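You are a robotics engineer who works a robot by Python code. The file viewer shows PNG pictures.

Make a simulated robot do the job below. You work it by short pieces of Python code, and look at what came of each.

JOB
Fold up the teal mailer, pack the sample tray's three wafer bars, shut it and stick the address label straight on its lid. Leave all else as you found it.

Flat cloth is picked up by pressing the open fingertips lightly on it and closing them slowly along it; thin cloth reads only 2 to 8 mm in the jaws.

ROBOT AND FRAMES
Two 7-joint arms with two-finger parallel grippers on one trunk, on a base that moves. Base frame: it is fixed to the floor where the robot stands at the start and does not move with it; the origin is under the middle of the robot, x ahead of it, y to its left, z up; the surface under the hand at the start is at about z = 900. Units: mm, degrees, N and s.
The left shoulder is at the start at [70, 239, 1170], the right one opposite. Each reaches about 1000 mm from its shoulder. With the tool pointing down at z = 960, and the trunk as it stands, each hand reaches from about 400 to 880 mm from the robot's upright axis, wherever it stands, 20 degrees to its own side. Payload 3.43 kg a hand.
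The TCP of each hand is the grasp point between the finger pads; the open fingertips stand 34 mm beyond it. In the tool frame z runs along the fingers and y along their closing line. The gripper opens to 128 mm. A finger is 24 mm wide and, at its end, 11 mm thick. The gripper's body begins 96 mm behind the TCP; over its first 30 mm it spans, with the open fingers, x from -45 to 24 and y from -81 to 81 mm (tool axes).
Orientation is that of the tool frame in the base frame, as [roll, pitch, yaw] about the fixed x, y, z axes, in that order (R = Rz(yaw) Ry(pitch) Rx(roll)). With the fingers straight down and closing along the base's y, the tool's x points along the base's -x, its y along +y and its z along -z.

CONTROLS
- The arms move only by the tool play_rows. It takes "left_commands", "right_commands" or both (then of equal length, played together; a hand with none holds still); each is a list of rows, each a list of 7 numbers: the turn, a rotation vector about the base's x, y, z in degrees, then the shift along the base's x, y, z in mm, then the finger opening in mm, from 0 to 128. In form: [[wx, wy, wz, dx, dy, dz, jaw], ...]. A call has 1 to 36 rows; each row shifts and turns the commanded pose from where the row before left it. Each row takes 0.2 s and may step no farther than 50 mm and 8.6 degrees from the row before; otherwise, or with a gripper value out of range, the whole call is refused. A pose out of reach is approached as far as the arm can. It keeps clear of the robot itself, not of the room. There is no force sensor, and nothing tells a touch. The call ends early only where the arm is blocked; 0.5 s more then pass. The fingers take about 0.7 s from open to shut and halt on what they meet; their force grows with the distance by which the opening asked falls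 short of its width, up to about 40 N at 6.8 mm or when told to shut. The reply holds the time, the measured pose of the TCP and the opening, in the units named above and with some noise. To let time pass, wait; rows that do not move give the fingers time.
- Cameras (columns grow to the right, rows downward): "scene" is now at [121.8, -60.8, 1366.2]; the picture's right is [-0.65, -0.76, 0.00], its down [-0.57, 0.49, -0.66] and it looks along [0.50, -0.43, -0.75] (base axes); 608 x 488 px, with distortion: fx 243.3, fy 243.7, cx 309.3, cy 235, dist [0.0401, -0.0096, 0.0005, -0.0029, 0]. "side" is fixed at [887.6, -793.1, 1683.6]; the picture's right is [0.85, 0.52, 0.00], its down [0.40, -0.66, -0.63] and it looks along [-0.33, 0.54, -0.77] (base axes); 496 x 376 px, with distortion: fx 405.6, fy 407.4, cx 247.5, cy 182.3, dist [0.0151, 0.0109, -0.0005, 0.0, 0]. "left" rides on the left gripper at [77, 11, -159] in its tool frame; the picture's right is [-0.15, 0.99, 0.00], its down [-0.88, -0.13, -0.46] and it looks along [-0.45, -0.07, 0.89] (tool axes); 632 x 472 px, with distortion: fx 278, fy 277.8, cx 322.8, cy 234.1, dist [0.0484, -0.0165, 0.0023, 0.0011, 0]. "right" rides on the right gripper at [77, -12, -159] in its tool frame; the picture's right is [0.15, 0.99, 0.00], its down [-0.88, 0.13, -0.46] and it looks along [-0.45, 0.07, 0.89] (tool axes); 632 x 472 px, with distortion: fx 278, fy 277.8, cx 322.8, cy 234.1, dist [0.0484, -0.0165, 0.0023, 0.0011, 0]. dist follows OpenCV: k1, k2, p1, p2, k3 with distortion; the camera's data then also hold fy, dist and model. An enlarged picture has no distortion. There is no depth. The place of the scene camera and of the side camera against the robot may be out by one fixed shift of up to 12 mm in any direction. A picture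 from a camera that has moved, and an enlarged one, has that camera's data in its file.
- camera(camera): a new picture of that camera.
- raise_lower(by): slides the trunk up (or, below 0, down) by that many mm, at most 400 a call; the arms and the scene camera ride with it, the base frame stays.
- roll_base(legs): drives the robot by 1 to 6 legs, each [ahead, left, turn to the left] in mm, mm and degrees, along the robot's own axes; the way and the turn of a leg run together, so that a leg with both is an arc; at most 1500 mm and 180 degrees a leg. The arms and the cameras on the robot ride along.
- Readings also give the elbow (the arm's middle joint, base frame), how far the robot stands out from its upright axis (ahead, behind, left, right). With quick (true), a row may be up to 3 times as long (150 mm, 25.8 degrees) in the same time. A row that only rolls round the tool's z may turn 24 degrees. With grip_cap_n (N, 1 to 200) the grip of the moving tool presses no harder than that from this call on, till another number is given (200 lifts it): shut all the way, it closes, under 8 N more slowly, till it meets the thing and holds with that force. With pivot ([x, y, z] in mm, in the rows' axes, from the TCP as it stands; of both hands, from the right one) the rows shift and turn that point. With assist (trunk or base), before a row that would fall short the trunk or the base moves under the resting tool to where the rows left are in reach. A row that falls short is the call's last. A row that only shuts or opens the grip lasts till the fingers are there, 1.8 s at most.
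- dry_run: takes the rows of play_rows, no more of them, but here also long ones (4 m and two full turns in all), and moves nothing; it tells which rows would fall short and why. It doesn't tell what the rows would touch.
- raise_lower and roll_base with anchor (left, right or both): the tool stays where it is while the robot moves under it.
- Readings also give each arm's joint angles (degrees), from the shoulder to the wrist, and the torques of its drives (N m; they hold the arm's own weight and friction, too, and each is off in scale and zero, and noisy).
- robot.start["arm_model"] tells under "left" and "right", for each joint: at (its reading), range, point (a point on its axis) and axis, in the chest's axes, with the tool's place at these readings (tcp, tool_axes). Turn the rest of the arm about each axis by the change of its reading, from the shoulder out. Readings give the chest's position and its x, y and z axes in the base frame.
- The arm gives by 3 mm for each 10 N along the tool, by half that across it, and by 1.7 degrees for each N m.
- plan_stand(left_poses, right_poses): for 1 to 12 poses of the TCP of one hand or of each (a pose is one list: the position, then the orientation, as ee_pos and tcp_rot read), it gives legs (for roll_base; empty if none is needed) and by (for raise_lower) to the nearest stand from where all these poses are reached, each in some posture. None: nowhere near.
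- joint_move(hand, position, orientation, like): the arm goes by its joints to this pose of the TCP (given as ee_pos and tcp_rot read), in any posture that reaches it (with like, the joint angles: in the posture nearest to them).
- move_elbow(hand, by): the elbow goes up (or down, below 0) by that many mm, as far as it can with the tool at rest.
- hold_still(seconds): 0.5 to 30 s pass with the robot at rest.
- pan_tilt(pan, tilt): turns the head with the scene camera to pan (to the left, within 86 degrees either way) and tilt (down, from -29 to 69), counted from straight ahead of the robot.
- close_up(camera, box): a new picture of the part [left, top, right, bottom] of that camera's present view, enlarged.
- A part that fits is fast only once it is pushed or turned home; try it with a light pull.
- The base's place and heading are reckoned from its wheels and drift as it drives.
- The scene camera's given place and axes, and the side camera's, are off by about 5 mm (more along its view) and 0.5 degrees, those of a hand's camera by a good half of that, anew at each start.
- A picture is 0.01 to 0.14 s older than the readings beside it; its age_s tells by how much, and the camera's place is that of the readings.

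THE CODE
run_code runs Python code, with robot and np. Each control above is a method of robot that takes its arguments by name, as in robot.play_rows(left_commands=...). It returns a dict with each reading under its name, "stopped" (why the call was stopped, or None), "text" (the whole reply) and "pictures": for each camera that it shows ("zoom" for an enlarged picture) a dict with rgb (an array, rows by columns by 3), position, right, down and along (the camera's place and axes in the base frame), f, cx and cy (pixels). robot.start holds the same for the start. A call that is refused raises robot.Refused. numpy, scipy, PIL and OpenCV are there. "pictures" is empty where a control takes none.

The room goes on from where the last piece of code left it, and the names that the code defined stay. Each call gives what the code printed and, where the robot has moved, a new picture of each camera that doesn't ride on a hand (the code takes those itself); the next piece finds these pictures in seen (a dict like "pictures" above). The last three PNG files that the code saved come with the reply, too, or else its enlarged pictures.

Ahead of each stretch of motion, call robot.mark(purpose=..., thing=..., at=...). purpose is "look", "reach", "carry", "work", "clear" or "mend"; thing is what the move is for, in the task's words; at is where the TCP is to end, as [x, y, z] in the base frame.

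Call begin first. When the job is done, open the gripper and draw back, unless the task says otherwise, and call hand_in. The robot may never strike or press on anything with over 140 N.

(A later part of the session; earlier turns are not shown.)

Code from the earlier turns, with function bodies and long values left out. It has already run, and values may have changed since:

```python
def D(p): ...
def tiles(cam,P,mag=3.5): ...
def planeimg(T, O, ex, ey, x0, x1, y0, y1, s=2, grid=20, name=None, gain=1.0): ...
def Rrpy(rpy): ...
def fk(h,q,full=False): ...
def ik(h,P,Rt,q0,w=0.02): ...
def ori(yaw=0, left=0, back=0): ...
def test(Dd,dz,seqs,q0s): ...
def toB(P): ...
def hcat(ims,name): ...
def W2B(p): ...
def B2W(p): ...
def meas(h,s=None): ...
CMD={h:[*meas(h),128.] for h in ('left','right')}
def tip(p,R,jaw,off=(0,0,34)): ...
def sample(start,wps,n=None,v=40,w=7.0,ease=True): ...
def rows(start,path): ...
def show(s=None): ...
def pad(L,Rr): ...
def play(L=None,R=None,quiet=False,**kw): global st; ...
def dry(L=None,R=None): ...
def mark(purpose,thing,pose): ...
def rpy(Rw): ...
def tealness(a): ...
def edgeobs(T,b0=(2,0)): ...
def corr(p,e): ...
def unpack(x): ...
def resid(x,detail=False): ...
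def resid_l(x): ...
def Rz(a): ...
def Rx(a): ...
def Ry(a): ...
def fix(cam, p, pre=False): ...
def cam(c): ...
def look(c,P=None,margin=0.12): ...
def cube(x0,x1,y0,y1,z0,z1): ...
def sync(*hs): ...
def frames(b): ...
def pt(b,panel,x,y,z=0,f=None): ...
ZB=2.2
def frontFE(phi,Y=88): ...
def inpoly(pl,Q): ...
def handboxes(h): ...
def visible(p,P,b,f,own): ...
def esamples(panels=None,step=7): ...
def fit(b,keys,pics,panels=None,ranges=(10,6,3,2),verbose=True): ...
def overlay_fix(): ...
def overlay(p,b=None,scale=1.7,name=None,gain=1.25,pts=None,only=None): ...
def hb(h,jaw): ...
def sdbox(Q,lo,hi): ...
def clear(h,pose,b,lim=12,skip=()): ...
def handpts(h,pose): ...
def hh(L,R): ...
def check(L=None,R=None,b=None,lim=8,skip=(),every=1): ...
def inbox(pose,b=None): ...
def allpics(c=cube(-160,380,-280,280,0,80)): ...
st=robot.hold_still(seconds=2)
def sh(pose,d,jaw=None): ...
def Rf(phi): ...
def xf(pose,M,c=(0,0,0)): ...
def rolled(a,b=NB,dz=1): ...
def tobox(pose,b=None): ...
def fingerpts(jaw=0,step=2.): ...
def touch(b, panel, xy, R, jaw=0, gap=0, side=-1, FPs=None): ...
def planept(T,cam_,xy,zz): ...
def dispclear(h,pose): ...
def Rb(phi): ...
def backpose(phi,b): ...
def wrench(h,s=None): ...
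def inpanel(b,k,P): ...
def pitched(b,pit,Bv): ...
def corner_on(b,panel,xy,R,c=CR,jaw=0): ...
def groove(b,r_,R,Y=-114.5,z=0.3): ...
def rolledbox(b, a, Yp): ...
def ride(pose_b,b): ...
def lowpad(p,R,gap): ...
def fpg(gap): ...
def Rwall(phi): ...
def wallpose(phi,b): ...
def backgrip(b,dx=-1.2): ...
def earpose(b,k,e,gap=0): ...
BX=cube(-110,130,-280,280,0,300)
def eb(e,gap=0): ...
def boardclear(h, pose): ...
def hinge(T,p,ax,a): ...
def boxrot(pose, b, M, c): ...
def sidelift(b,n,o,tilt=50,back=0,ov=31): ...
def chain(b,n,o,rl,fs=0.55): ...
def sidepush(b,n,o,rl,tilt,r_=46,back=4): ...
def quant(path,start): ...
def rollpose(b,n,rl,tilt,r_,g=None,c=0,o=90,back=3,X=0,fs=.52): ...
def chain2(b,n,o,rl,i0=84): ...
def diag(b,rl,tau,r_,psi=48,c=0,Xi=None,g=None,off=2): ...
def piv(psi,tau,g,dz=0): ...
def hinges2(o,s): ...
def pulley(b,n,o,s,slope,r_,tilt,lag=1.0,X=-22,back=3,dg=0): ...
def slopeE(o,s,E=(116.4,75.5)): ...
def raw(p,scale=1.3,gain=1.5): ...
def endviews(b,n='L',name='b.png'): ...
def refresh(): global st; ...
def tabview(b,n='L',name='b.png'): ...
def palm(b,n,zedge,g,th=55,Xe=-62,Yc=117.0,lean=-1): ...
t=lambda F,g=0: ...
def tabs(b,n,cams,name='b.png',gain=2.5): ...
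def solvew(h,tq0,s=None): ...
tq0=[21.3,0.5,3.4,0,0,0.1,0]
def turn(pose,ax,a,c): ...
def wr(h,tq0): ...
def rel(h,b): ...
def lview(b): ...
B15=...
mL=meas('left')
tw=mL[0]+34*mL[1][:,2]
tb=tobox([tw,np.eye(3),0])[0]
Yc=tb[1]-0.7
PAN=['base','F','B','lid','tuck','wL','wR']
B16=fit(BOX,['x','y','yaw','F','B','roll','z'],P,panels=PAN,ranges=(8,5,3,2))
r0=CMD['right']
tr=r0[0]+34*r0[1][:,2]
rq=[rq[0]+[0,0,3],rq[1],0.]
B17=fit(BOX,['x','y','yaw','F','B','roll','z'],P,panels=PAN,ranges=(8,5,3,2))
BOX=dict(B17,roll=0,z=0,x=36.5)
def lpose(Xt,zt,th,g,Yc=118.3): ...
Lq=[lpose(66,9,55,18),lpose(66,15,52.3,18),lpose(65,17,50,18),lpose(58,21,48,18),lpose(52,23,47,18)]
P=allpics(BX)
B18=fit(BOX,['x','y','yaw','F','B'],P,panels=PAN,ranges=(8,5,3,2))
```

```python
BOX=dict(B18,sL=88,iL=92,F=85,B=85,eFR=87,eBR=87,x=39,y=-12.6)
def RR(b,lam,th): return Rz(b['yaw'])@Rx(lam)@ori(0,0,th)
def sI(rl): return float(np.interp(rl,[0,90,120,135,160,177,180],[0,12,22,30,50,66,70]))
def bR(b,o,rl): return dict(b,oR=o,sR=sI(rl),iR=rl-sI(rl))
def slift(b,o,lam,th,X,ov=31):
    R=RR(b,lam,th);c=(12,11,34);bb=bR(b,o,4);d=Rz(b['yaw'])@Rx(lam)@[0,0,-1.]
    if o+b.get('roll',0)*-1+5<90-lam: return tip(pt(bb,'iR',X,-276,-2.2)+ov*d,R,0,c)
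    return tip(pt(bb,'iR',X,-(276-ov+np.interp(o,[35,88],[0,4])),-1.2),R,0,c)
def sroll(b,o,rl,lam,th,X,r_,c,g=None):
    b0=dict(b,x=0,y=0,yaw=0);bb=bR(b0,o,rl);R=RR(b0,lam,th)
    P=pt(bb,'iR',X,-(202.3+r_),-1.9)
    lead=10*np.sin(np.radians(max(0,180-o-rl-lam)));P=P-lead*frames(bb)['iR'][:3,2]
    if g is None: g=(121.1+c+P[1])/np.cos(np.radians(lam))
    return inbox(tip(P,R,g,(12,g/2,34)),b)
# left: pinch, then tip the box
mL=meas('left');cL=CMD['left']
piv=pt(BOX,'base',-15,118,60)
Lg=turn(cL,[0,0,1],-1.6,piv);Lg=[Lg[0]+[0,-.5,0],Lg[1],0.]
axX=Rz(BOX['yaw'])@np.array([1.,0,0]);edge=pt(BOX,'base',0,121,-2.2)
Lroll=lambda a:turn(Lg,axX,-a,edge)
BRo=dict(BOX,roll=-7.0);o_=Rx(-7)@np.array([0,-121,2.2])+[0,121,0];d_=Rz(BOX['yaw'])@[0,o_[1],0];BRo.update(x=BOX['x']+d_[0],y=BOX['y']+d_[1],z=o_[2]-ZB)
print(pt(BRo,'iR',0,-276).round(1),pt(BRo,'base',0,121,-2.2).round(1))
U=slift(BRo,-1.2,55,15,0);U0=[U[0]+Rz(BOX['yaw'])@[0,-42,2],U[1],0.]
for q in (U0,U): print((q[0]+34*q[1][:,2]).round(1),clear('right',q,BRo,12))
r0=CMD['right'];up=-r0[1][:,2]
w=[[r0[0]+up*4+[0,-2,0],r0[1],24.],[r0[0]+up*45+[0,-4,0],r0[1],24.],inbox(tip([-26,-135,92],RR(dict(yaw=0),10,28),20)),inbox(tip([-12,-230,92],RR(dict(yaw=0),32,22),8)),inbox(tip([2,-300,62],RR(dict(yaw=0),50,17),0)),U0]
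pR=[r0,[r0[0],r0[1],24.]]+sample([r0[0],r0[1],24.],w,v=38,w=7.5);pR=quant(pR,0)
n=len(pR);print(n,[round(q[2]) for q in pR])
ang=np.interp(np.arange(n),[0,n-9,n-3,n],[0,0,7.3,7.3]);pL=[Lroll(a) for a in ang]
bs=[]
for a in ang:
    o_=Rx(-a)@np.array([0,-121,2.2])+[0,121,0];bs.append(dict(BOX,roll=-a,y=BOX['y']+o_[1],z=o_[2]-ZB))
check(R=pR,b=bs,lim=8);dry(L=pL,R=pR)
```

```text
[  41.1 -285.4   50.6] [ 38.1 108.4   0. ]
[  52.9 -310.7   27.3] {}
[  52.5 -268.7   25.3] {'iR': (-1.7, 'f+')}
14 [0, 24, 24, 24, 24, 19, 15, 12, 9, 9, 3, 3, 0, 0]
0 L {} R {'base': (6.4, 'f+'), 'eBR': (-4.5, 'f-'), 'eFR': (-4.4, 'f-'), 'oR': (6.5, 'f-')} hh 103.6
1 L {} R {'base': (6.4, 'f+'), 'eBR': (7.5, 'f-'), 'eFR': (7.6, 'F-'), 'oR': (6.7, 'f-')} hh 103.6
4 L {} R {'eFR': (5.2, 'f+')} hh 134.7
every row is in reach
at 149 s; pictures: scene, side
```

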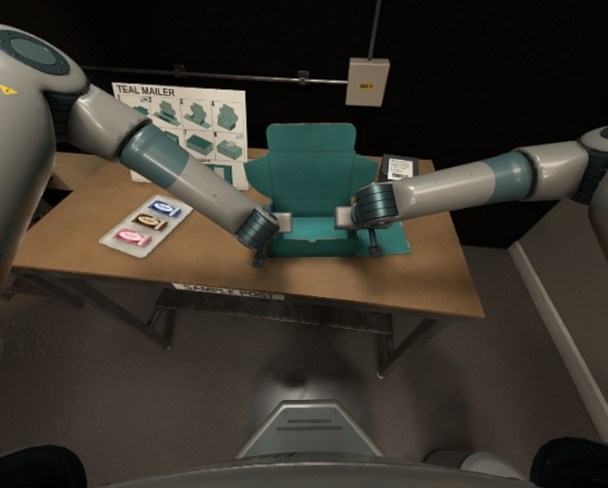

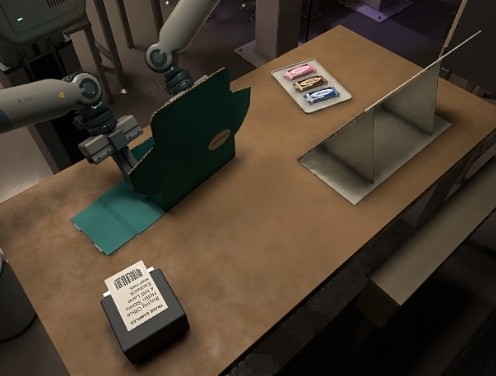

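```python
w[2]=inbox(tip([-28,-132,99],RR(dict(yaw=0),10,28),20));w[3]=inbox(tip([-12,-230,97],RR(dict(yaw=0),32,22),8))
pR=[[r0[0],r0[1],24.]]*2+sample([r0[0],r0[1],24.],w,v=38,w=7.5);pR=quant(pR,0)
n=len(pR);ang=np.interp(np.arange(n),[0,n-8,n-2,n],[0,0,7.3,7.3]);pL=[Lroll(a) for a in ang]
bs=[]
for a in ang:
    o_=Rx(-a)@np.array([0,-121,2.2])+[0,121,0];bs.append(dict(BOX,roll=-a,y=BOX['y']+o_[1],z=o_[2]-ZB))
check(R=pR,b=bs,lim=8)
mark('reach','right side wall of the mailer',pR[-1])
play(L=pL,R=pR,grip_cap_n=25)
P=allpics(BX)
B19=fit(BRo,['x','y','yaw','F','B','roll','z','oR','eFR','eBR'],P,ranges=(10,6,3,2))
hcat([overlay(P[3],B19,1.3),overlay(P[2],B19,1.3)],'a.png')
print(pt(B19,'iR',0,-276,-2.2).round(1));rel('left',B19)
```

```text
0 L {} R {'base': (6.4, 'f+'), 'eBR': (7.5, 'f-'), 'eFR': (7.6, 'F-'), 'oR': (6.7, 'f-')} hh 103.6
1 L {} R {'base': (6.4, 'f+'), 'eBR': (7.5, 'f-'), 'eFR': (7.6, 'F-'), 'oR': (6.7, 'f-')} hh 103.6
EXTRA ["left joints allow a turn about the tool's z of: [130.0, -270.0]", "right joints allow a turn about the tool's z of: [190.0, -180.0]"]
t 153.3
left tip [ 88.1 110.5  21.5] meas-cmd [ 0.2  0.5 -1.9] rot [0.8 0.5 1.4] gap 8.9 q [  94   28 -126  122 -158   71  -57] tq [25.1  1.3  6.4  0.8 -0.8  0.2  0.1]
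right tip [  57.  -309.4   26.3] meas-cmd [ 4.3  1.2 -1.1] rot [0.3 0.2 0.3] gap 0.2 q [ 67  67 -88  89 143 -45  -5] tq [17.   8.2  9.8  1.   0.7 -0.1  0.1]
{'x': (38.9, 0.1), 'y': (-11.1, 0.2), 'yaw': (0.9, 0.0), 'F': (92.7, 0.2), 'B': (84.1, 0.0), 'roll': (-6.2, 0.0), 'z': (13.5, 0.1), 'oR': (1.1, 0.1), 'eFR': (88.5, 0.4), 'eBR': (84.9, 0.4)} n [26, 163, 192, 156] med 0.41
[  43.2 -285.4   46.1]
left pads [ 51.1 116.5  22. ] [ 51.2 125.3  21. ] z [ 0.74 -0.08 -0.67] y [ 0.01  0.99 -0.11] edge [-60.8 129.5  91.4]
at 153 s; pictures: scene, side, a.png
```

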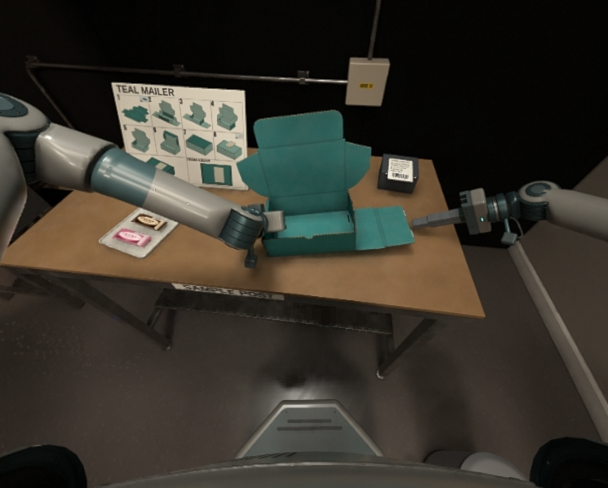

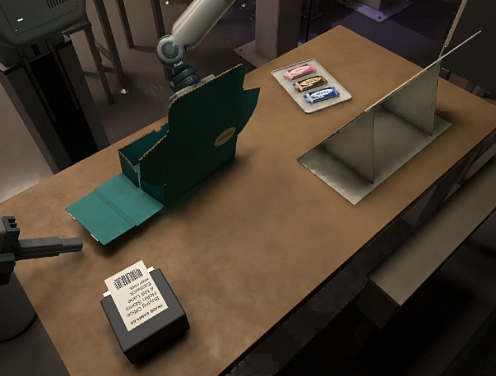

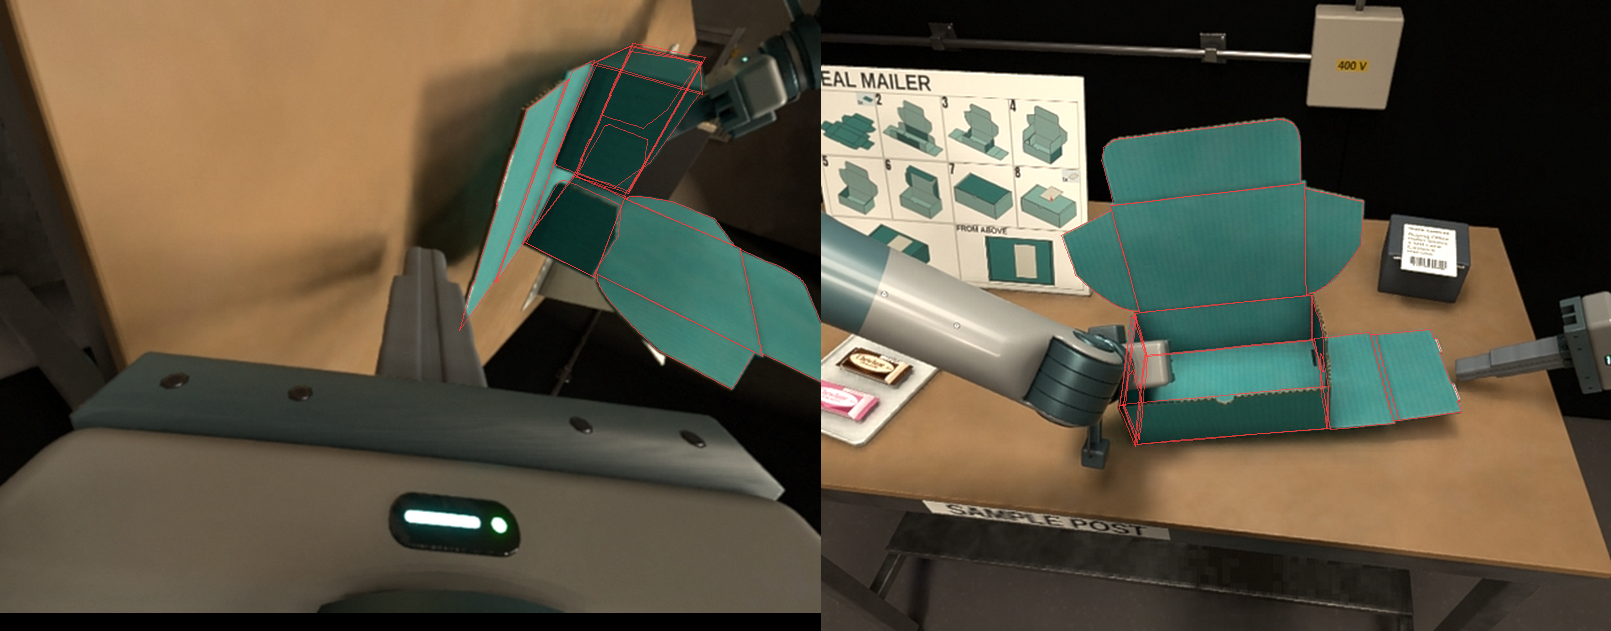

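```python
e_=pt(B19,'base',0,121,-2.2);print(e_.round(1))
def rolled(b,a):
    o_=Rx(-a)@np.array([0,-121,2.2]);d_=Rz(b['yaw'])@[0,o_[1],0];return dict(b,roll=-a,x=e_[0]+d_[0],y=e_[1]+d_[1],z=o_[2]-ZB)
BOX=dict(rolled(B19,0),oR=0);print({k:round(BOX[k],1) for k in('x','y','yaw')})
K=[(6.2,0,55,15,0),(6.0,3,55,15,0),(3.5,13,54,16,1),(1,25,52,18,3),(0,38,50,19,5),(0,51,48,21,8),(0,64,46,22,10),(0,76,44,24,12),(0,86,42,25,15)]
A=[slift(rolled(B19,a),o,lam,th,X) for a,o,lam,th,X in K]
A0=[(CMD['right'][0]+A[0][0])/2+[0,0,-1],A[0][1],0.];A[0]=[A[0][0]+[0,0,-1],A[0][1],0.]
K2=[(90,12,39,27,18,46,0,10),(90,24,36,29,22,46,0,26),(90,36,32,31,26,47,0,42),(90,48,28,34,30,48,14,None),(90,60,25,37,34,49,10,None),(90,72,22,40,38,51,6,None),(90,83,19,43,41,52,4,None),(90,92,17,46,44,54,3,None)]
Bq=[sroll(BOX,*k) for k in K2]
pR=quant([A0]+A+Bq,0)
bs=[bR(rolled(B19,6.2),1,0)]+[bR(rolled(B19,k[0]),k[1],4 if k[1] else 0) for k in K]+[bR(BOX,k[0],k[1]) for k in K2]
pL=[Lroll(a) for a in (7.3,7.3,7.0,4.3,1.5,0,-.4)]
for q,bb in zip(pR,bs):
    t_=tobox(q);print((t_[0]+t_[1]@[12,q[2]/2,34]).round(0),(t_[0]+t_[1]@[12,-q[2]/2,34]).round(0),round(q[2]),clear('right',q,bb,9))
print(np.abs(np.array(rows(CMD['right'],pR))).max(0).round(1),np.linalg.norm(np.array(rows(CMD['right'],pR))[:,3:6],axis=1).round(0))
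dry(L=pL,R=pR)
```

```text
[ 37.  108.9   0.4]
{'x': np.float64(38.9), 'y': np.float64(-12.1), 'yaw': 0.9}
[  -1. -275.   22.] [  -1. -275.   22.] 0 {}
[   0. -254.   20.] [   0. -254.   20.] 0 {'iR': (-3.7, 'f+')}
[   0. -253.   28.] [   0. -253.   28.] 0 {'iR': (0.1, 'f+')}
[   1. -249.   37.] [   1. -249.   37.] 0 {'iR': (0.2, 'f+')}
[   3. -241.   50.] [   3. -241.   50.] 0 {'iR': (0.2, 'f+')}
[   5. -224.   72.] [   5. -224.   72.] 0 {'iR': (-0.8, 'f+')}
[   8. -204.   93.] [   8. -204.   93.] 0 {'iR': (-0.4, 'f+')}
[  10. -181.  109.] [  10. -181.  109.] 0 {'iR': (-0.3, 'f+')}
[  12. -156.  118.] [  12. -156.  118.] 0 {'iR': (0.5, 'f+')}
[  15. -134.  122.] [  15. -134.  122.] 0 {'iR': (0.3, 'f+')}
[  18. -117.  130.] [  18. -125.  124.] 10 {'iR': (0.5, 'f+')}
[  22. -106.  128.] [  22. -127.  112.] 26 {'iR': (-0.2, 'f+')}
[ 26. -96. 124.] [  26. -131.  102.] 42 {'iR': (-0.1, 'f+')}
[ 30. -86. 118.] [  30. -135.   92.] 56 {'iR': (0.2, 'f+')}
[ 34. -77. 109.] [  34. -131.   84.] 59 {'iR': (-0.2, 'f+')}
[ 38. -71. 100.] [  38. -126.   77.] 59 {'eBR': (4.6, 'f-'), 'oR': (5.4, 'f-'), 'sR': (5.4, 'f-'), 'iR': (-0.0, 'f+')}
[ 41. -68.  90.] [  41. -124.   71.] 59 {'eBR': (2.8, 'f-'), 'oR': (3.7, 'f-'), 'sR': (5.0, 'f-'), 'iR': (0.4, 'f+')}
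[ 44. -66.  82.] [  44. -123.   64.] 59 {'eBR': (1.8, 'f-'), 'oR': (2.1, 'f-'), 'sR': (5.2, 'f-'), 'iR': (0.6, 'f+')}
[ 4.4  2.5  1.6  6.2 25.2 23.4 59.1] [21. 21.  8. 10. 17. 29. 30. 30. 28. 23. 15.  9.  9.  9. 11. 11.  9.  9.]
every row is in reach
at 153 s; pictures: scene, side
```

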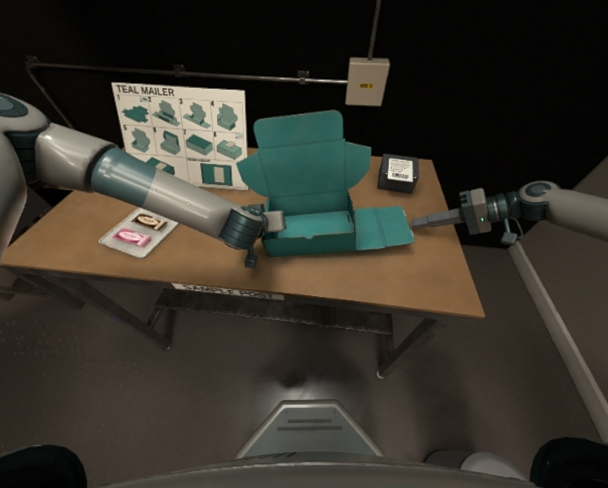

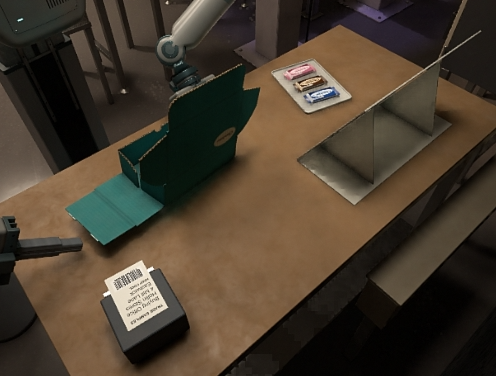

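```python
pR[1]=[pR[1][0]+[0,0,-3],pR[1][1],0.];pR[0]=[pR[0][0]+[0,0,-1.5],pR[0][1],0.]
mark('work','right side wall of the mailer',pR[14])
play(L=pL,R=pR[:15],grip_cap_n=25)
P=allpics(BX)
B20=fit(dict(bR(BOX,90,60),eFR=90,eBR=90),['x','y','yaw','F','B','roll','oR','iR'],P,ranges=(10,6,3,2))
hcat([overlay(P[3],B20,1.3),overlay(P[2],B20,1.3)],'a.png')
hcat([overlay(P[1],B20,1.5),overlay(P[0],B20,1.3)],'b.png')
```

```text
EXTRA ["left joints allow a turn about the tool's z of: [130.0, -270.0]", "right joints allow a turn about the tool's z of: [160.0, -320.0]"]
t 156.8
left tip [ 87.3 106.3  20.9] meas-cmd [-0.5 -0.5 -2.4] rot [0.2 0.5 1.8] gap 8.9 q [  96   24 -127  121 -152   76  -60] tq [25.  -0.1  6.6  0.9 -0.7 -0.1 -0.2]
right tip [  82.1 -116.6  101.5] meas-cmd [-1.8  1.7 -1.8] rot [0.7 0.4 0.3] gap 59.1 q [  94   46 -108  124   43  -51  105] tq [19.6 -1.1  9.2 -0.7 -0.6 -0.2  0.1]
Traceback (most recent call last):
  File "code108", line 5, in <module>
    P=allpics(BX)
  File "code25", line 8, in allpics
    def allpics(c=cube(-160,380,-280,280,0,80)): return [cam('left'),look('side',c,0.02),look('scene',c,0.02),cam('right')]
                                                                     ~~~~^^^^^^^^^^^^^^^
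  File "code20", line 18, in look
    H,W=p['rgb'].shape[:2];uv=proj(p,P);uv=uv[uv[:,0]>-5e3]
                              ~~~~^^^^^
  File "code2", line 17, in proj
    k=K(p)
TypeError: 'list' object is not callable
at 157 s; pictures: scene, side
```

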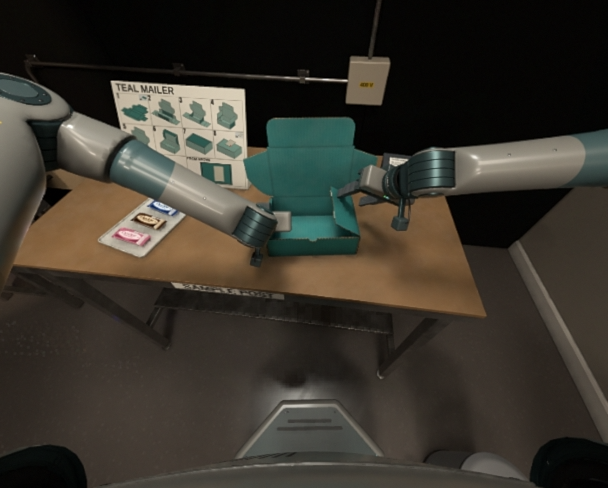

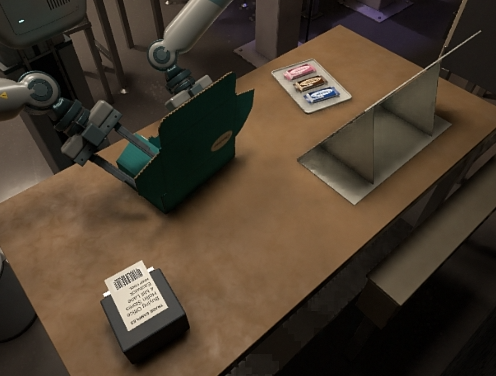

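```python
import linecache,ast,re
src={}
for i in range(1,112):
    L_=linecache.getlines(f'code{i}')
    if L_: src[i]=''.join(L_)
print(sorted(src))
last={}
for i,s_ in sorted(src.items()):
    try: tr_=ast.parse(s_)
    except Exception: continue
    for nd in tr_.body:
        if isinstance(nd,ast.FunctionDef): last[nd.name]=(i,ast.get_source_segment(s_,nd))
bad=[k for k in last if not callable(globals().get(k))];print(bad)
print(last.get('K'))
```

```text
[1, 2, 3, 4, 5, 6, 7, 8, 9, 10, 11, 12, 13, 14, 15, 16, 17, 18, 19, 20, 21, 22, 23, 24, 25, 26, 27, 28, 29, 30, 31, 32, 33, 34, 35, 36, 37, 38, 39, 40, 41, 42, 43, 44, 45, 46, 47, 48, 49, 50, 51, 52, 53, 54, 55, 56, 57, 58, 59, 60, 61, 62, 63, 64, 65, 66, 67, 68, 69, 70, 71, 72, 73, 74, 75, 76, 77, 78, 79, 80, 81, 82, 83, 84, 85, 86, 87, 88, 89, 90, 91, 92, 93, 94, 95, 96, 97, 98, 99, 100, 101, 102, 103, 104, 105, 106, 107, 108, 109]
['K', 'piv']
(2, "def K(p): return np.array([[p['f'],0,p['cx']],[0,p.get('fy',p['f']),p['cy']],[0,0,1.]])")
at 157 s; pictures: none, as the robot has not moved
```

```python
exec(last['K'][1])
# global data names that helpers rely on
used=set()
for k,(i,s_) in last.items():
    f_=globals().get(k)
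    if callable(f_) and hasattr(f_,'__code__'):
        def names(c):
            r=set(c.co_names)
            for x in c.co_consts:
                if hasattr(x,'co_names'): r|=names(x)
            return r
        used|={n_ for n_ in names(f_.__code__) if n_ in globals() and not callable(globals()[n_]) and n_ not in('np','robot','cv2','Image','ImageDraw')}
print(sorted(used));print([k for k in last if len(k)<=3])
P=allpics(BX)
B20=fit(dict(bR(BOX,90,60),eFR=90,eBR=90),['x','y','yaw','F','B','roll','oR','iR'],P,ranges=(10,6,3,2))
hcat([overlay(P[3],B20,1.3),overlay(P[2],B20,1.3)],'a.png')
hcat([overlay(P[1],B20,1.5),overlay(P[0],B20,1.3)],'b.png')
```

```text
['AM', 'BO', 'BOX', 'CAMS', 'CE', 'CMD', 'CR', 'EX', 'EY', 'EZ', 'FB', 'FP', 'FPg', 'FREE', 'LO', 'LR', 'OBS', 'PG', 'POLY', 'RD', 'SEG', 'T', 'TH', 'VIEWS', 'WO', 'WOs', 'WR', 'WRs', 'ZB', 'c_', 'ce', 'e_', 'r_', 'st']
['K', 'Rc', 'D', 'ray', 'onz', 'tri', 'fk', 'ik', 'ori', 'toB', 'W2B', 'B2W', 'tip', 'pad', 'dry', 'rpy', 'Rz', 'Rx', 'Ry', 'fix', 'cam', 'pt', 'fit', 'hb', 'hh', 'sh', 'Rf', 'xf', 'Rb', 'fpg', 'eb', 'piv', 'raw', 'wr', 'rel', 'RR', 'sI', 'bR']
{'x': (40.4, 0.2), 'y': (-13.1, 0.3), 'yaw': (1.4, 0.1), 'F': (88.2, 0.3), 'B': (84.1, 0.1), 'roll': (0.1, 0.1), 'oR': (90.2, 0.2), 'iR': (51.3, 0.4)} n [25, 112, 134, 83] med 0.36
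at 157 s; pictures: a.png, b.png
```

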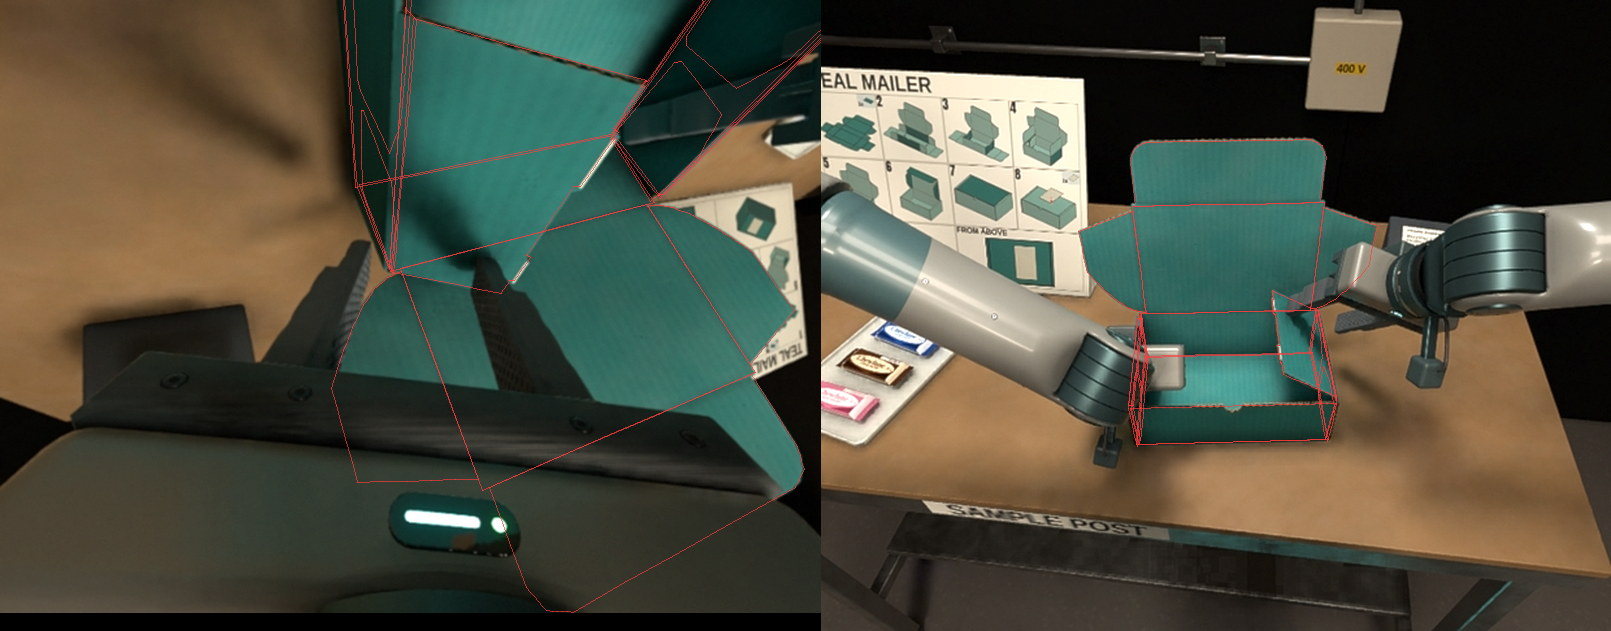

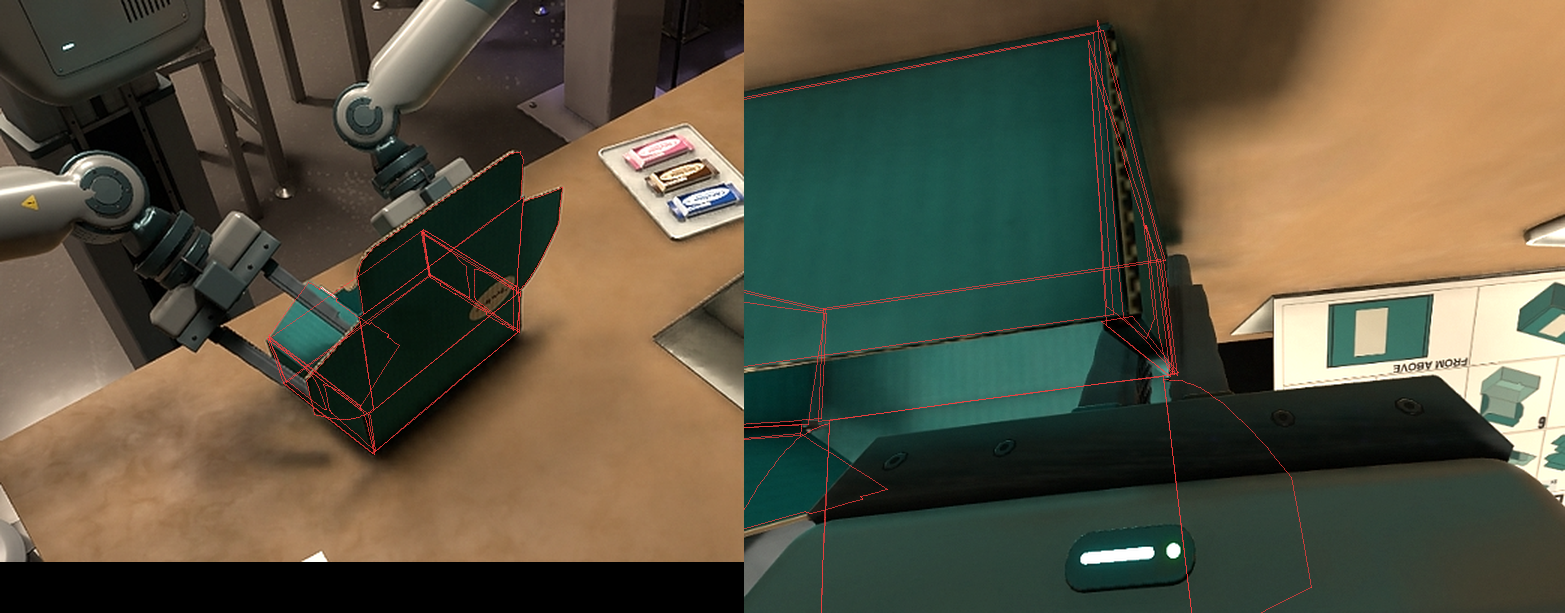

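```python
BOX=dict(B20,roll=0,z=0)
offR=np.array([1.8,-1.7,1.8])
KS=[(90,72,22,40,38,51,6),(90,83,19,43,42,52,4),(90,94,16,46,45,54,2.5),(90,106,13,48,48,55,2),(90,118,10,50,49,56,1.5),(90,130,7.5,52,50,57,1.3),(90,141,5.5,53,50,57.5,1.1),(90,151,3.5,54,50,58,1)]
pR=[sroll(BOX,*k) for k in KS];pR=quant([[q[0]+offR,q[1],q[2]] for q in pR],CMD['right'][2])
for q,k in zip(pR,KS):
    q=[q[0]-offR,q[1],q[2]];t_=tobox(q);print((t_[0]+t_[1]@[12,q[2]/2,34]).round(0),(t_[0]+t_[1]@[12,-q[2]/2,34]).round(0),round(q[2]),clear('right',q,bR(BOX,k[0],k[1]),9),hh(CMD['left'],q))
dry(R=pR)
tqR=list(st['right_joint torques'])
mark('work','right side wall of the mailer',pR[-1])
play(R=pR,grip_cap_n=25)
P=allpics(BX)
B21=fit(bR(BOX,90,151),['x','y','yaw','F','B','oR','iR'],P,ranges=(8,5,3,2));rel('right',B21)
hcat([overlay(P[3],B21,1.3),overlay(P[2],B21,1.3)],'a.png')
```

```text
[ 38. -71. 100.] [  38. -126.   77.] 59 {'eBR': (8.6, 'f-'), 'oR': (5.4, 'f-'), 'sR': (5.4, 'f-'), 'iR': (-0.0, 'f+')} 128.6
[ 42. -68.  90.] [  42. -124.   71.] 59 {'eBR': (6.4, 'f-'), 'oR': (3.7, 'f-'), 'sR': (5.0, 'f-'), 'iR': (-0.1, 'f+')} 118.5
[ 45. -66.  80.] [  45. -123.   64.] 59 {'eBR': (4.7, 'f-'), 'oR': (1.9, 'f-'), 'sR': (5.2, 'f-'), 'iR': (0.2, 'f+')} 107.4
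[ 48. -65.  69.] [  48. -123.   55.] 59 {'eBR': (5.0, 'f-'), 'oR': (2.3, 'f-'), 'sR': (6.7, 'f-'), 'iR': (1.4, 'f+')} 100.4
[ 49. -68.  57.] [  49. -123.   48.] 56 {'eBR': (4.8, 'f-'), 'oR': (1.9, 'f-'), 'sR': (6.7, 'f-'), 'iR': (0.4, 'f+')} 96.4
[ 50. -73.  47.] [  50. -122.   40.] 50 {'eBR': (4.7, 'f-'), 'oR': (1.6, 'f-'), 'sR': (6.3, 'f-'), 'iR': (0.2, 'f+')} 94.9
[ 50. -79.  38.] [  50. -122.   34.] 43 {'eBR': (4.4, 'f-'), 'oR': (1.5, 'f-'), 'sR': (5.4, 'F-'), 'iR': (0.5, 'f+')} 95.4
[ 50. -87.  31.] [  50. -122.   29.] 35 {'eBR': (4.3, 'f-'), 'eFR': (8.6, 'F-'), 'oR': (1.2, 'f-'), 'sR': (4.1, 'F-'), 'iR': (0.6, 'f+')} 96.2
every row is in reach
EXTRA ["right joints allow a turn about the tool's z of: [160.0, -310.0]"]
t 159.0
left tip [ 87.2 106.4  20.9] meas-cmd [-0.7 -0.4 -2.4] rot [0.2 0.4 1.8] gap 8.9 q [  96   24 -127  121 -153   77  -60] tq [25.2  0.8  6.3  0.9 -0.5  0.1 -0.1]
right tip [ 101.8 -115.9   41.1] meas-cmd [ 0.2  2.4 -0.6] rot [0.3 0.2 0.1] gap 35.3 q [  85   32 -114  123   15  -79  112] tq [20.   0.8  8.   0.8 -0.4 -0.7  0. ]
{'x': (39.9, 0.3), 'y': (-12.8, 0.2), 'yaw': (1.4, 0.1), 'F': (88.5, 0.4), 'B': (84.5, 0.1), 'oR': (87.1, 0.6), 'iR': (91.6, 0.6)} n [25, 109, 119, 22] med 0.35
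right pads [  59.5 -122.1   39.9] [ 59.4 -86.9  42.2] z [ 0.81  0.04 -0.59] y [-0.    1.    0.07] edge [ -59.6 -108.6   98.4]
at 159 s; pictures: scene, side, a.png
```

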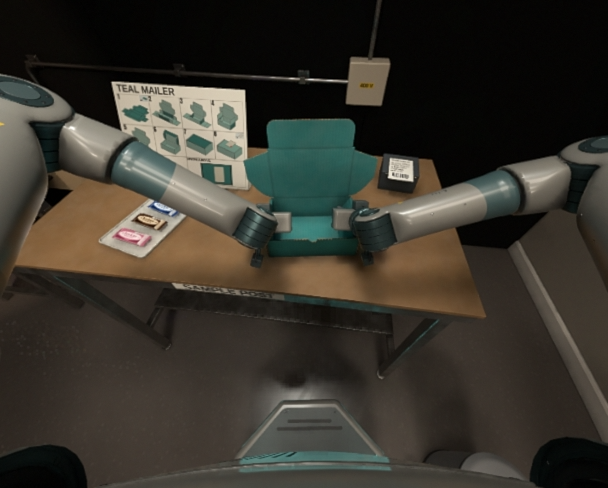

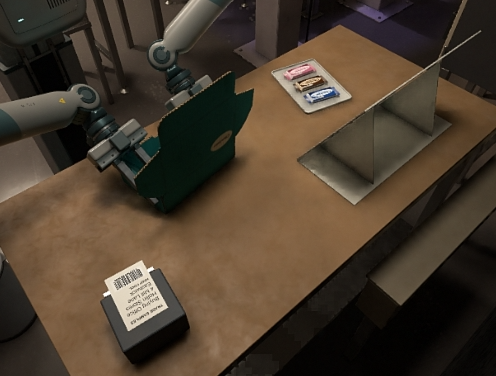

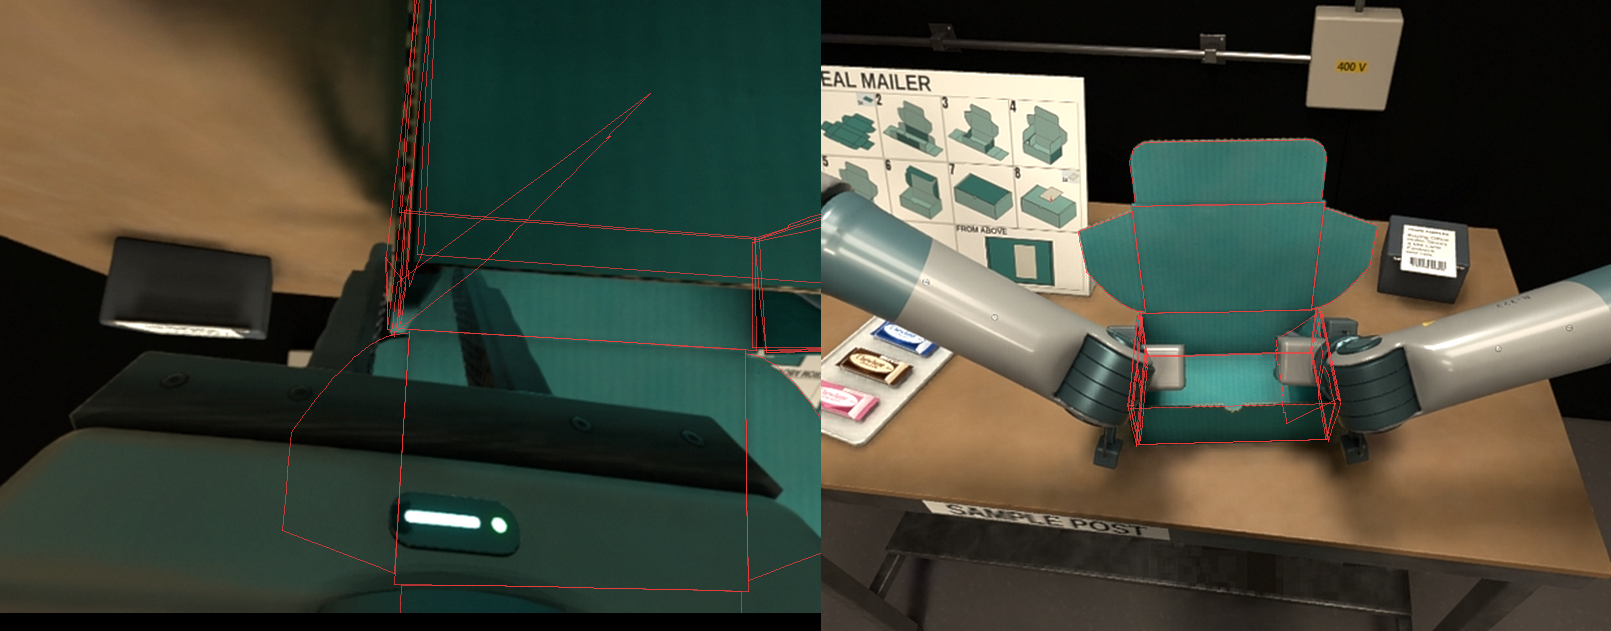

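```python
offR=np.array([0,-2.4,0.8])
KS=[(90,159,2.3,54.5,49,57,.9),(90,166,1.2,55,49,56.5,.8),(90,172,.5,55,49,56,.7),(90,177,0,55,49,55.5,.5)]
pR=[sroll(BOX,*k) for k in KS];pR=quant([[q[0]+offR,q[1],q[2]] for q in pR],CMD['right'][2])
for q,k in zip(pR,KS):
    q=[q[0]-offR,q[1],q[2]];t_=tobox(q);print((t_[0]+t_[1]@[12,q[2]/2,34]).round(0),(t_[0]+t_[1]@[12,-q[2]/2,34]).round(0),round(q[2],1),(t_[0]+t_[1]@[24,0,-96]).round(1))
tqR=list(st['right_joint torques'])
mark('work','right side wall of the mailer',pR[-1])
play(R=pR,grip_cap_n=25)
P=allpics(BX)
B22=fit(bR(BOX,90,177),['x','y','yaw','F','B'],P,ranges=(5,3,2));rel('right',B22)
def rview(b):
    z1=look('right',np.array([pt(b,'base',x,y,zz) for x in(-82,-60) for y in (-104,-128) for zz in (68,92)]))
    z2=look('scene',np.array([pt(b,'base',x,y,zz) for x in(-80,80) for y in (-90,-128) for zz in (0,60)]))
    hcat([raw(z1,1.3,3),raw(z2,1.3,1.8)],'b.png')
rview(B22)
```

```text
[ 49. -94.  28.] [  49. -122.   27.] 28.1 [ -63.8 -110.6   93.3]
[  49. -100.   26.] [  49. -122.   25.] 21.7 [ -64.4 -112.4   90.4]
[  49. -106.   25.] [  49. -122.   25.] 16.1 [ -64.4 -114.3   89.3]
[  49. -110.   24.] [  49. -122.   24.] 11.2 [ -64.4 -116.    88.9]
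EXTRA ["right joints allow a turn about the tool's z of: [160.0, -310.0]"]
t 160.6
left tip [ 86.3 105.2  22. ] meas-cmd [-1.6 -1.4 -1.3] rot [-0.1  0.4  1.7] gap 8.9 q [  96   24 -127  121 -152   76  -60] tq [25.2  2.7  5.4 -0.1 -0.6  1.3 -0.1]
right tip [  99.3 -124.3   36.4] meas-cmd [0.2 5.2 1.5] rot [ 1.5 -0.2  0.3] gap 19.6 q [  86   32 -116  123   14  -81  111] tq [16.8  3.4  4.  -0.2  1.1 -1.4 -0.4]
{'x': (39.5, 0.3), 'y': (-14.9, 0.2), 'yaw': (1.2, 0.1), 'F': (87.9, 0.3), 'B': (84.2, 0.1)} n [15, 109, 117, 5] med 0.37
right pads [  57.5 -120.4   36.2] [  57.3 -100.9   36.7] z [ 0.82  0.02 -0.57] y [-0.01  1.    0.03] edge [ -63.  -113.    90.8]
at 161 s; pictures: scene, side, b.png
```

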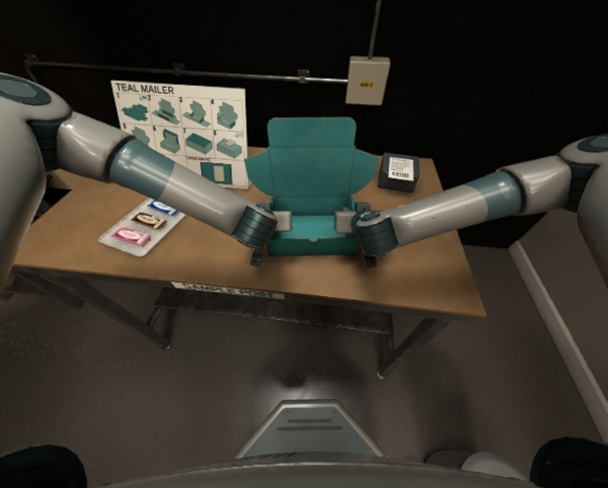

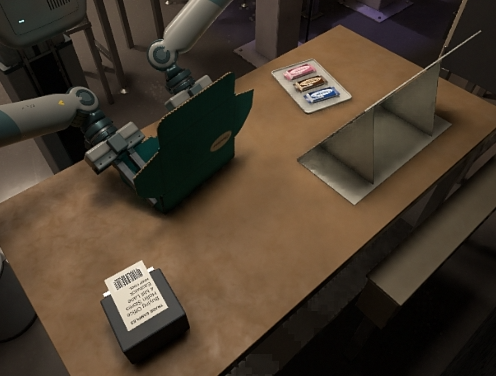

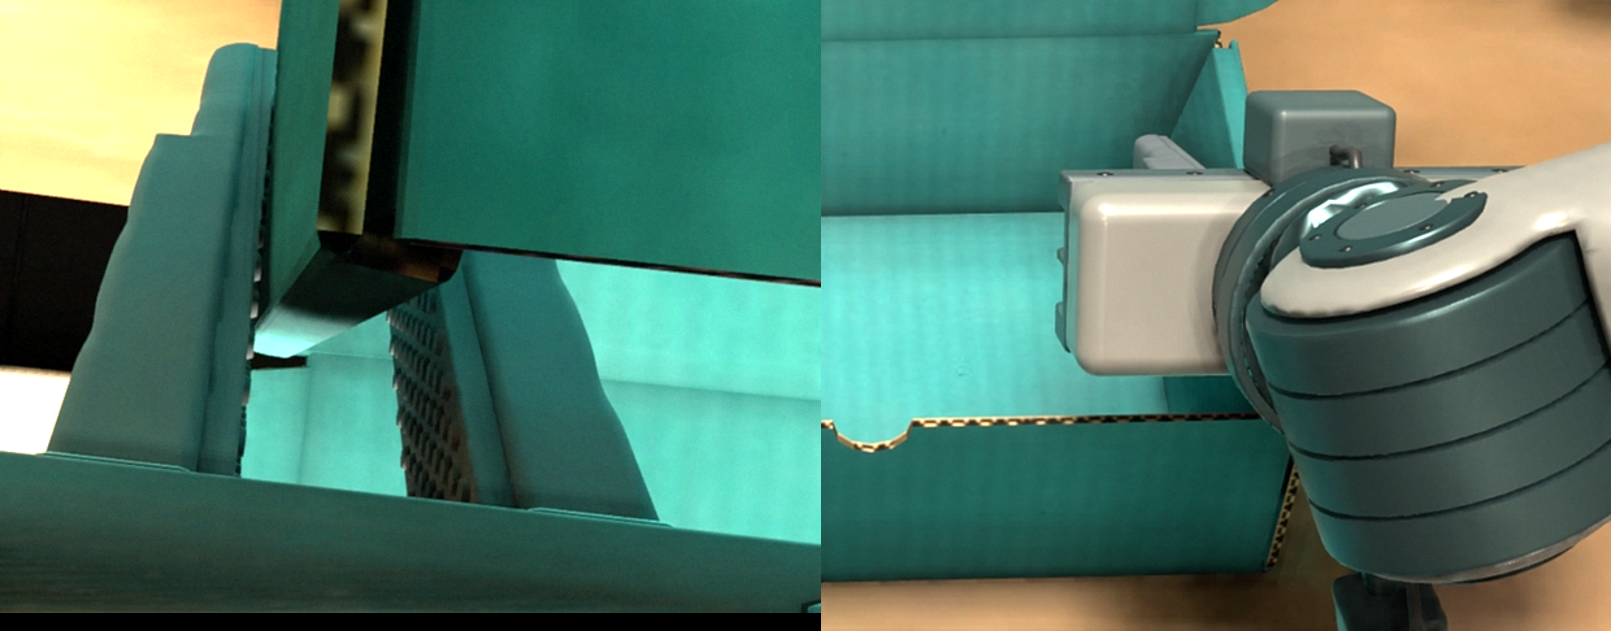

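```python
refresh();show();rel('right',B22);wr('right',tqR)
z=look('left',np.array([pt(B22,'base',x,y,zz) for x in(-70,70) for y in (-90,-118) for zz in (0,80)]))
z2=look('scene',np.array([pt(B22,'base',x,y,zz) for x in(-20,20) for y in (-85,-118) for zz in (0,10)]))
hcat([raw(z,1.3,2.5),overlay(z2,bR(B22,90,167),1.3,gain=1.8)],'a.png')
```

```text
left tip [ 86.2 105.2  22. ] meas-cmd [-1.7 -1.4 -1.3] rot [-0.1  0.4  1.7] gap 8.9 q [  96   24 -126  121 -152   76  -60] tq [25.6  2.4  5.3 -0.2 -0.4  1.3 -0.2]
right tip [  99.3 -124.8   36.5] meas-cmd [0.2 4.8 1.6] rot [ 1.5 -0.1  0.2] gap 18.7 q [  86   32 -116  124   14  -81  111] tq [17.4  3.   4.1 -0.3  1.2 -1.2 -0.4]
right pads [  57.4 -120.5   36.2] [  57.3 -101.8   36.7] z [ 0.82  0.02 -0.57] y [-0.01  1.    0.03] edge [ -63.  -113.3   91.1]
F [-0.6  4.4  4.7] M about tip [ 0.53 -0.31 -0.55] offset [-23.  51. -51.]
at 161 s; pictures: scene, side, a.png
```

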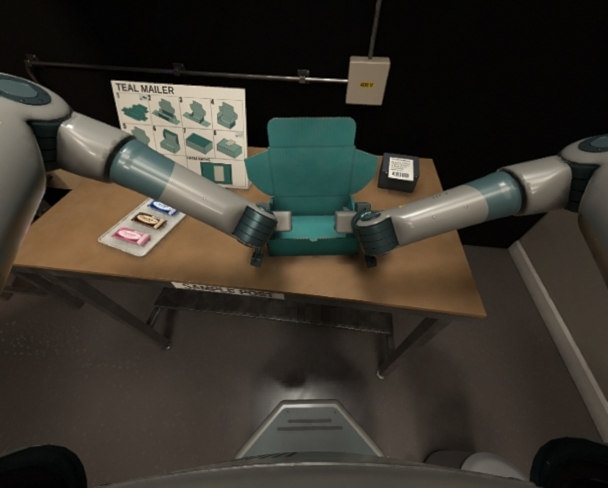

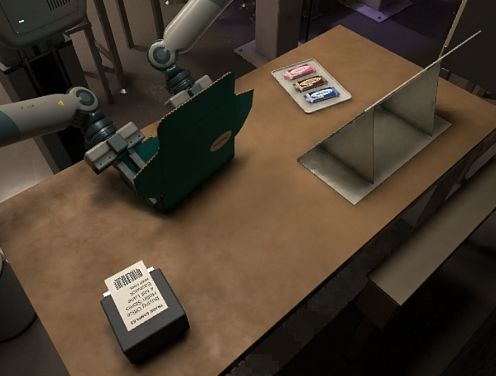

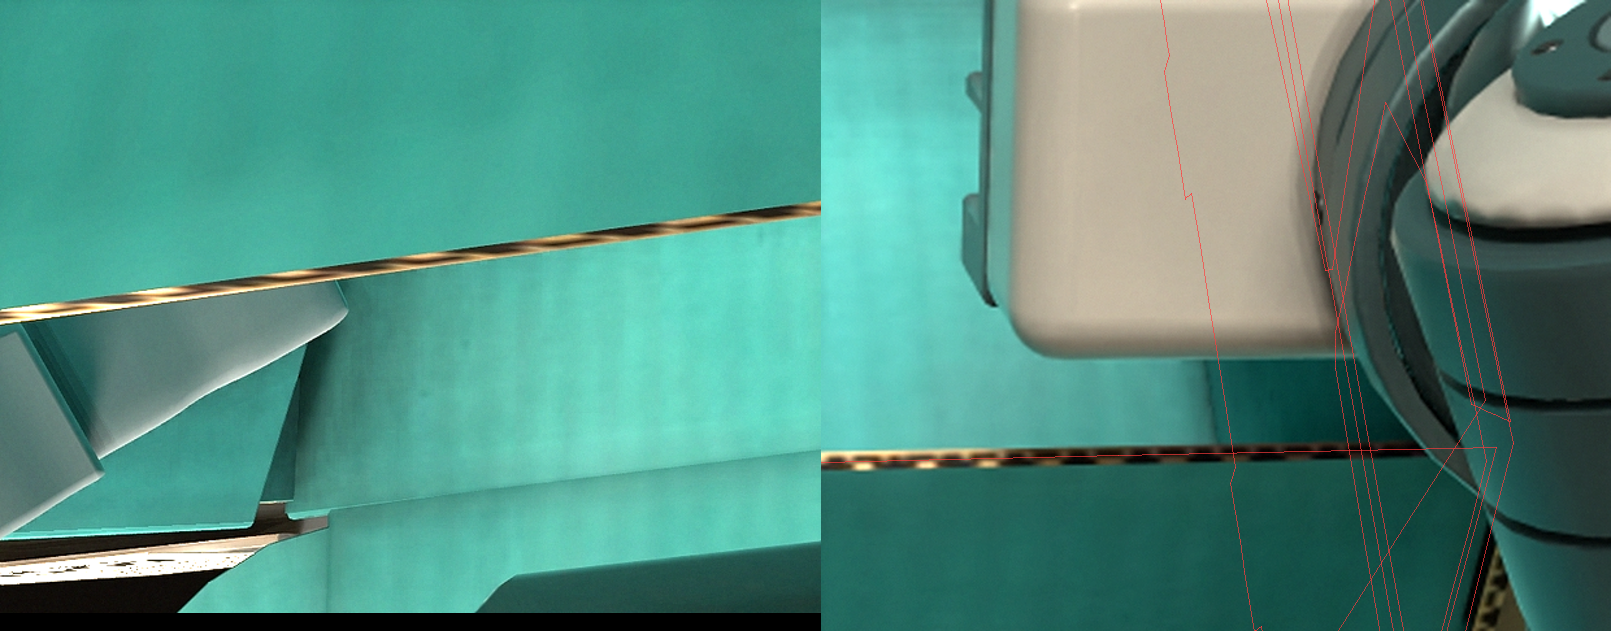

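```python
BOX=dict(B22,y=-14.0)
offR=np.array([0,-2.6,0.6])
def rpose(Xt,Yc,zt,th,g,lam=0):
    q=inbox(tip([Xt,Yc,zt],Rx(lam)@ori(0,0,th),g));return [q[0]+offR,q[1],q[2]]
pR=[rpose(57.3,-112,37,55,25),rpose(57.3,-112,39.5,55,25),rpose(57.3,-114,41,55,21),rpose(57.3,-115.8,42.5,55,17.4),rpose(57.3,-117.6,43.5,55,13.8),rpose(57.3,-117.8,43.5,55,10.3)]
mark('work','right side wall of the mailer',pR[-1])
play(R=pR,grip_cap_n=30)
P=allpics(BX)
B23=fit(bR(BOX,90,177),['x','y','yaw','F','B','roll'],P,ranges=(5,3,2));rel('right',B23);wr('right',tqR)
rview(B23)
```

```text
EXTRA ["right joints allow a turn about the tool's z of: [160.0, -310.0]"]
t 163.6
left tip [ 88.  105.6  23.3] meas-cmd [ 0.1 -1.  -0.1] rot [0.  0.3 1.6] gap 8.9 q [  96   24 -127  122 -152   76  -60] tq [24.3  2.3  4.3 -0.4  0.   1.4 -0.1]
right tip [ 100.7 -130.    41.3] meas-cmd [ 1.5  2.9 -2.6] rot [0.5 0.5 0.2] gap 10.5 q [  86   33 -116  124   16  -81  110] tq [22.2  3.   8.6  0.5 -0.8 -1.5  0. ]
{'x': (38.7, 0.3), 'y': (-15.1, 0.2), 'yaw': (1.2, 0.1), 'F': (89.3, 0.3), 'B': (84.1, 0.1), 'roll': (0.0, 0.1)} n [14, 112, 117, 31] med 0.55
right pads [  59.6 -121.4   41.2] [  59.6 -110.9   41.3] z [ 0.81  0.01 -0.58] y [-0.    1.    0.01] edge [ -60.2 -117.1   97.2]
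F [ 1.   4.8 -4. ] M about tip [-0.33  0.03 -0.53] offset [-60.  45.  40.]
at 164 s; pictures: scene, side, b.png
```

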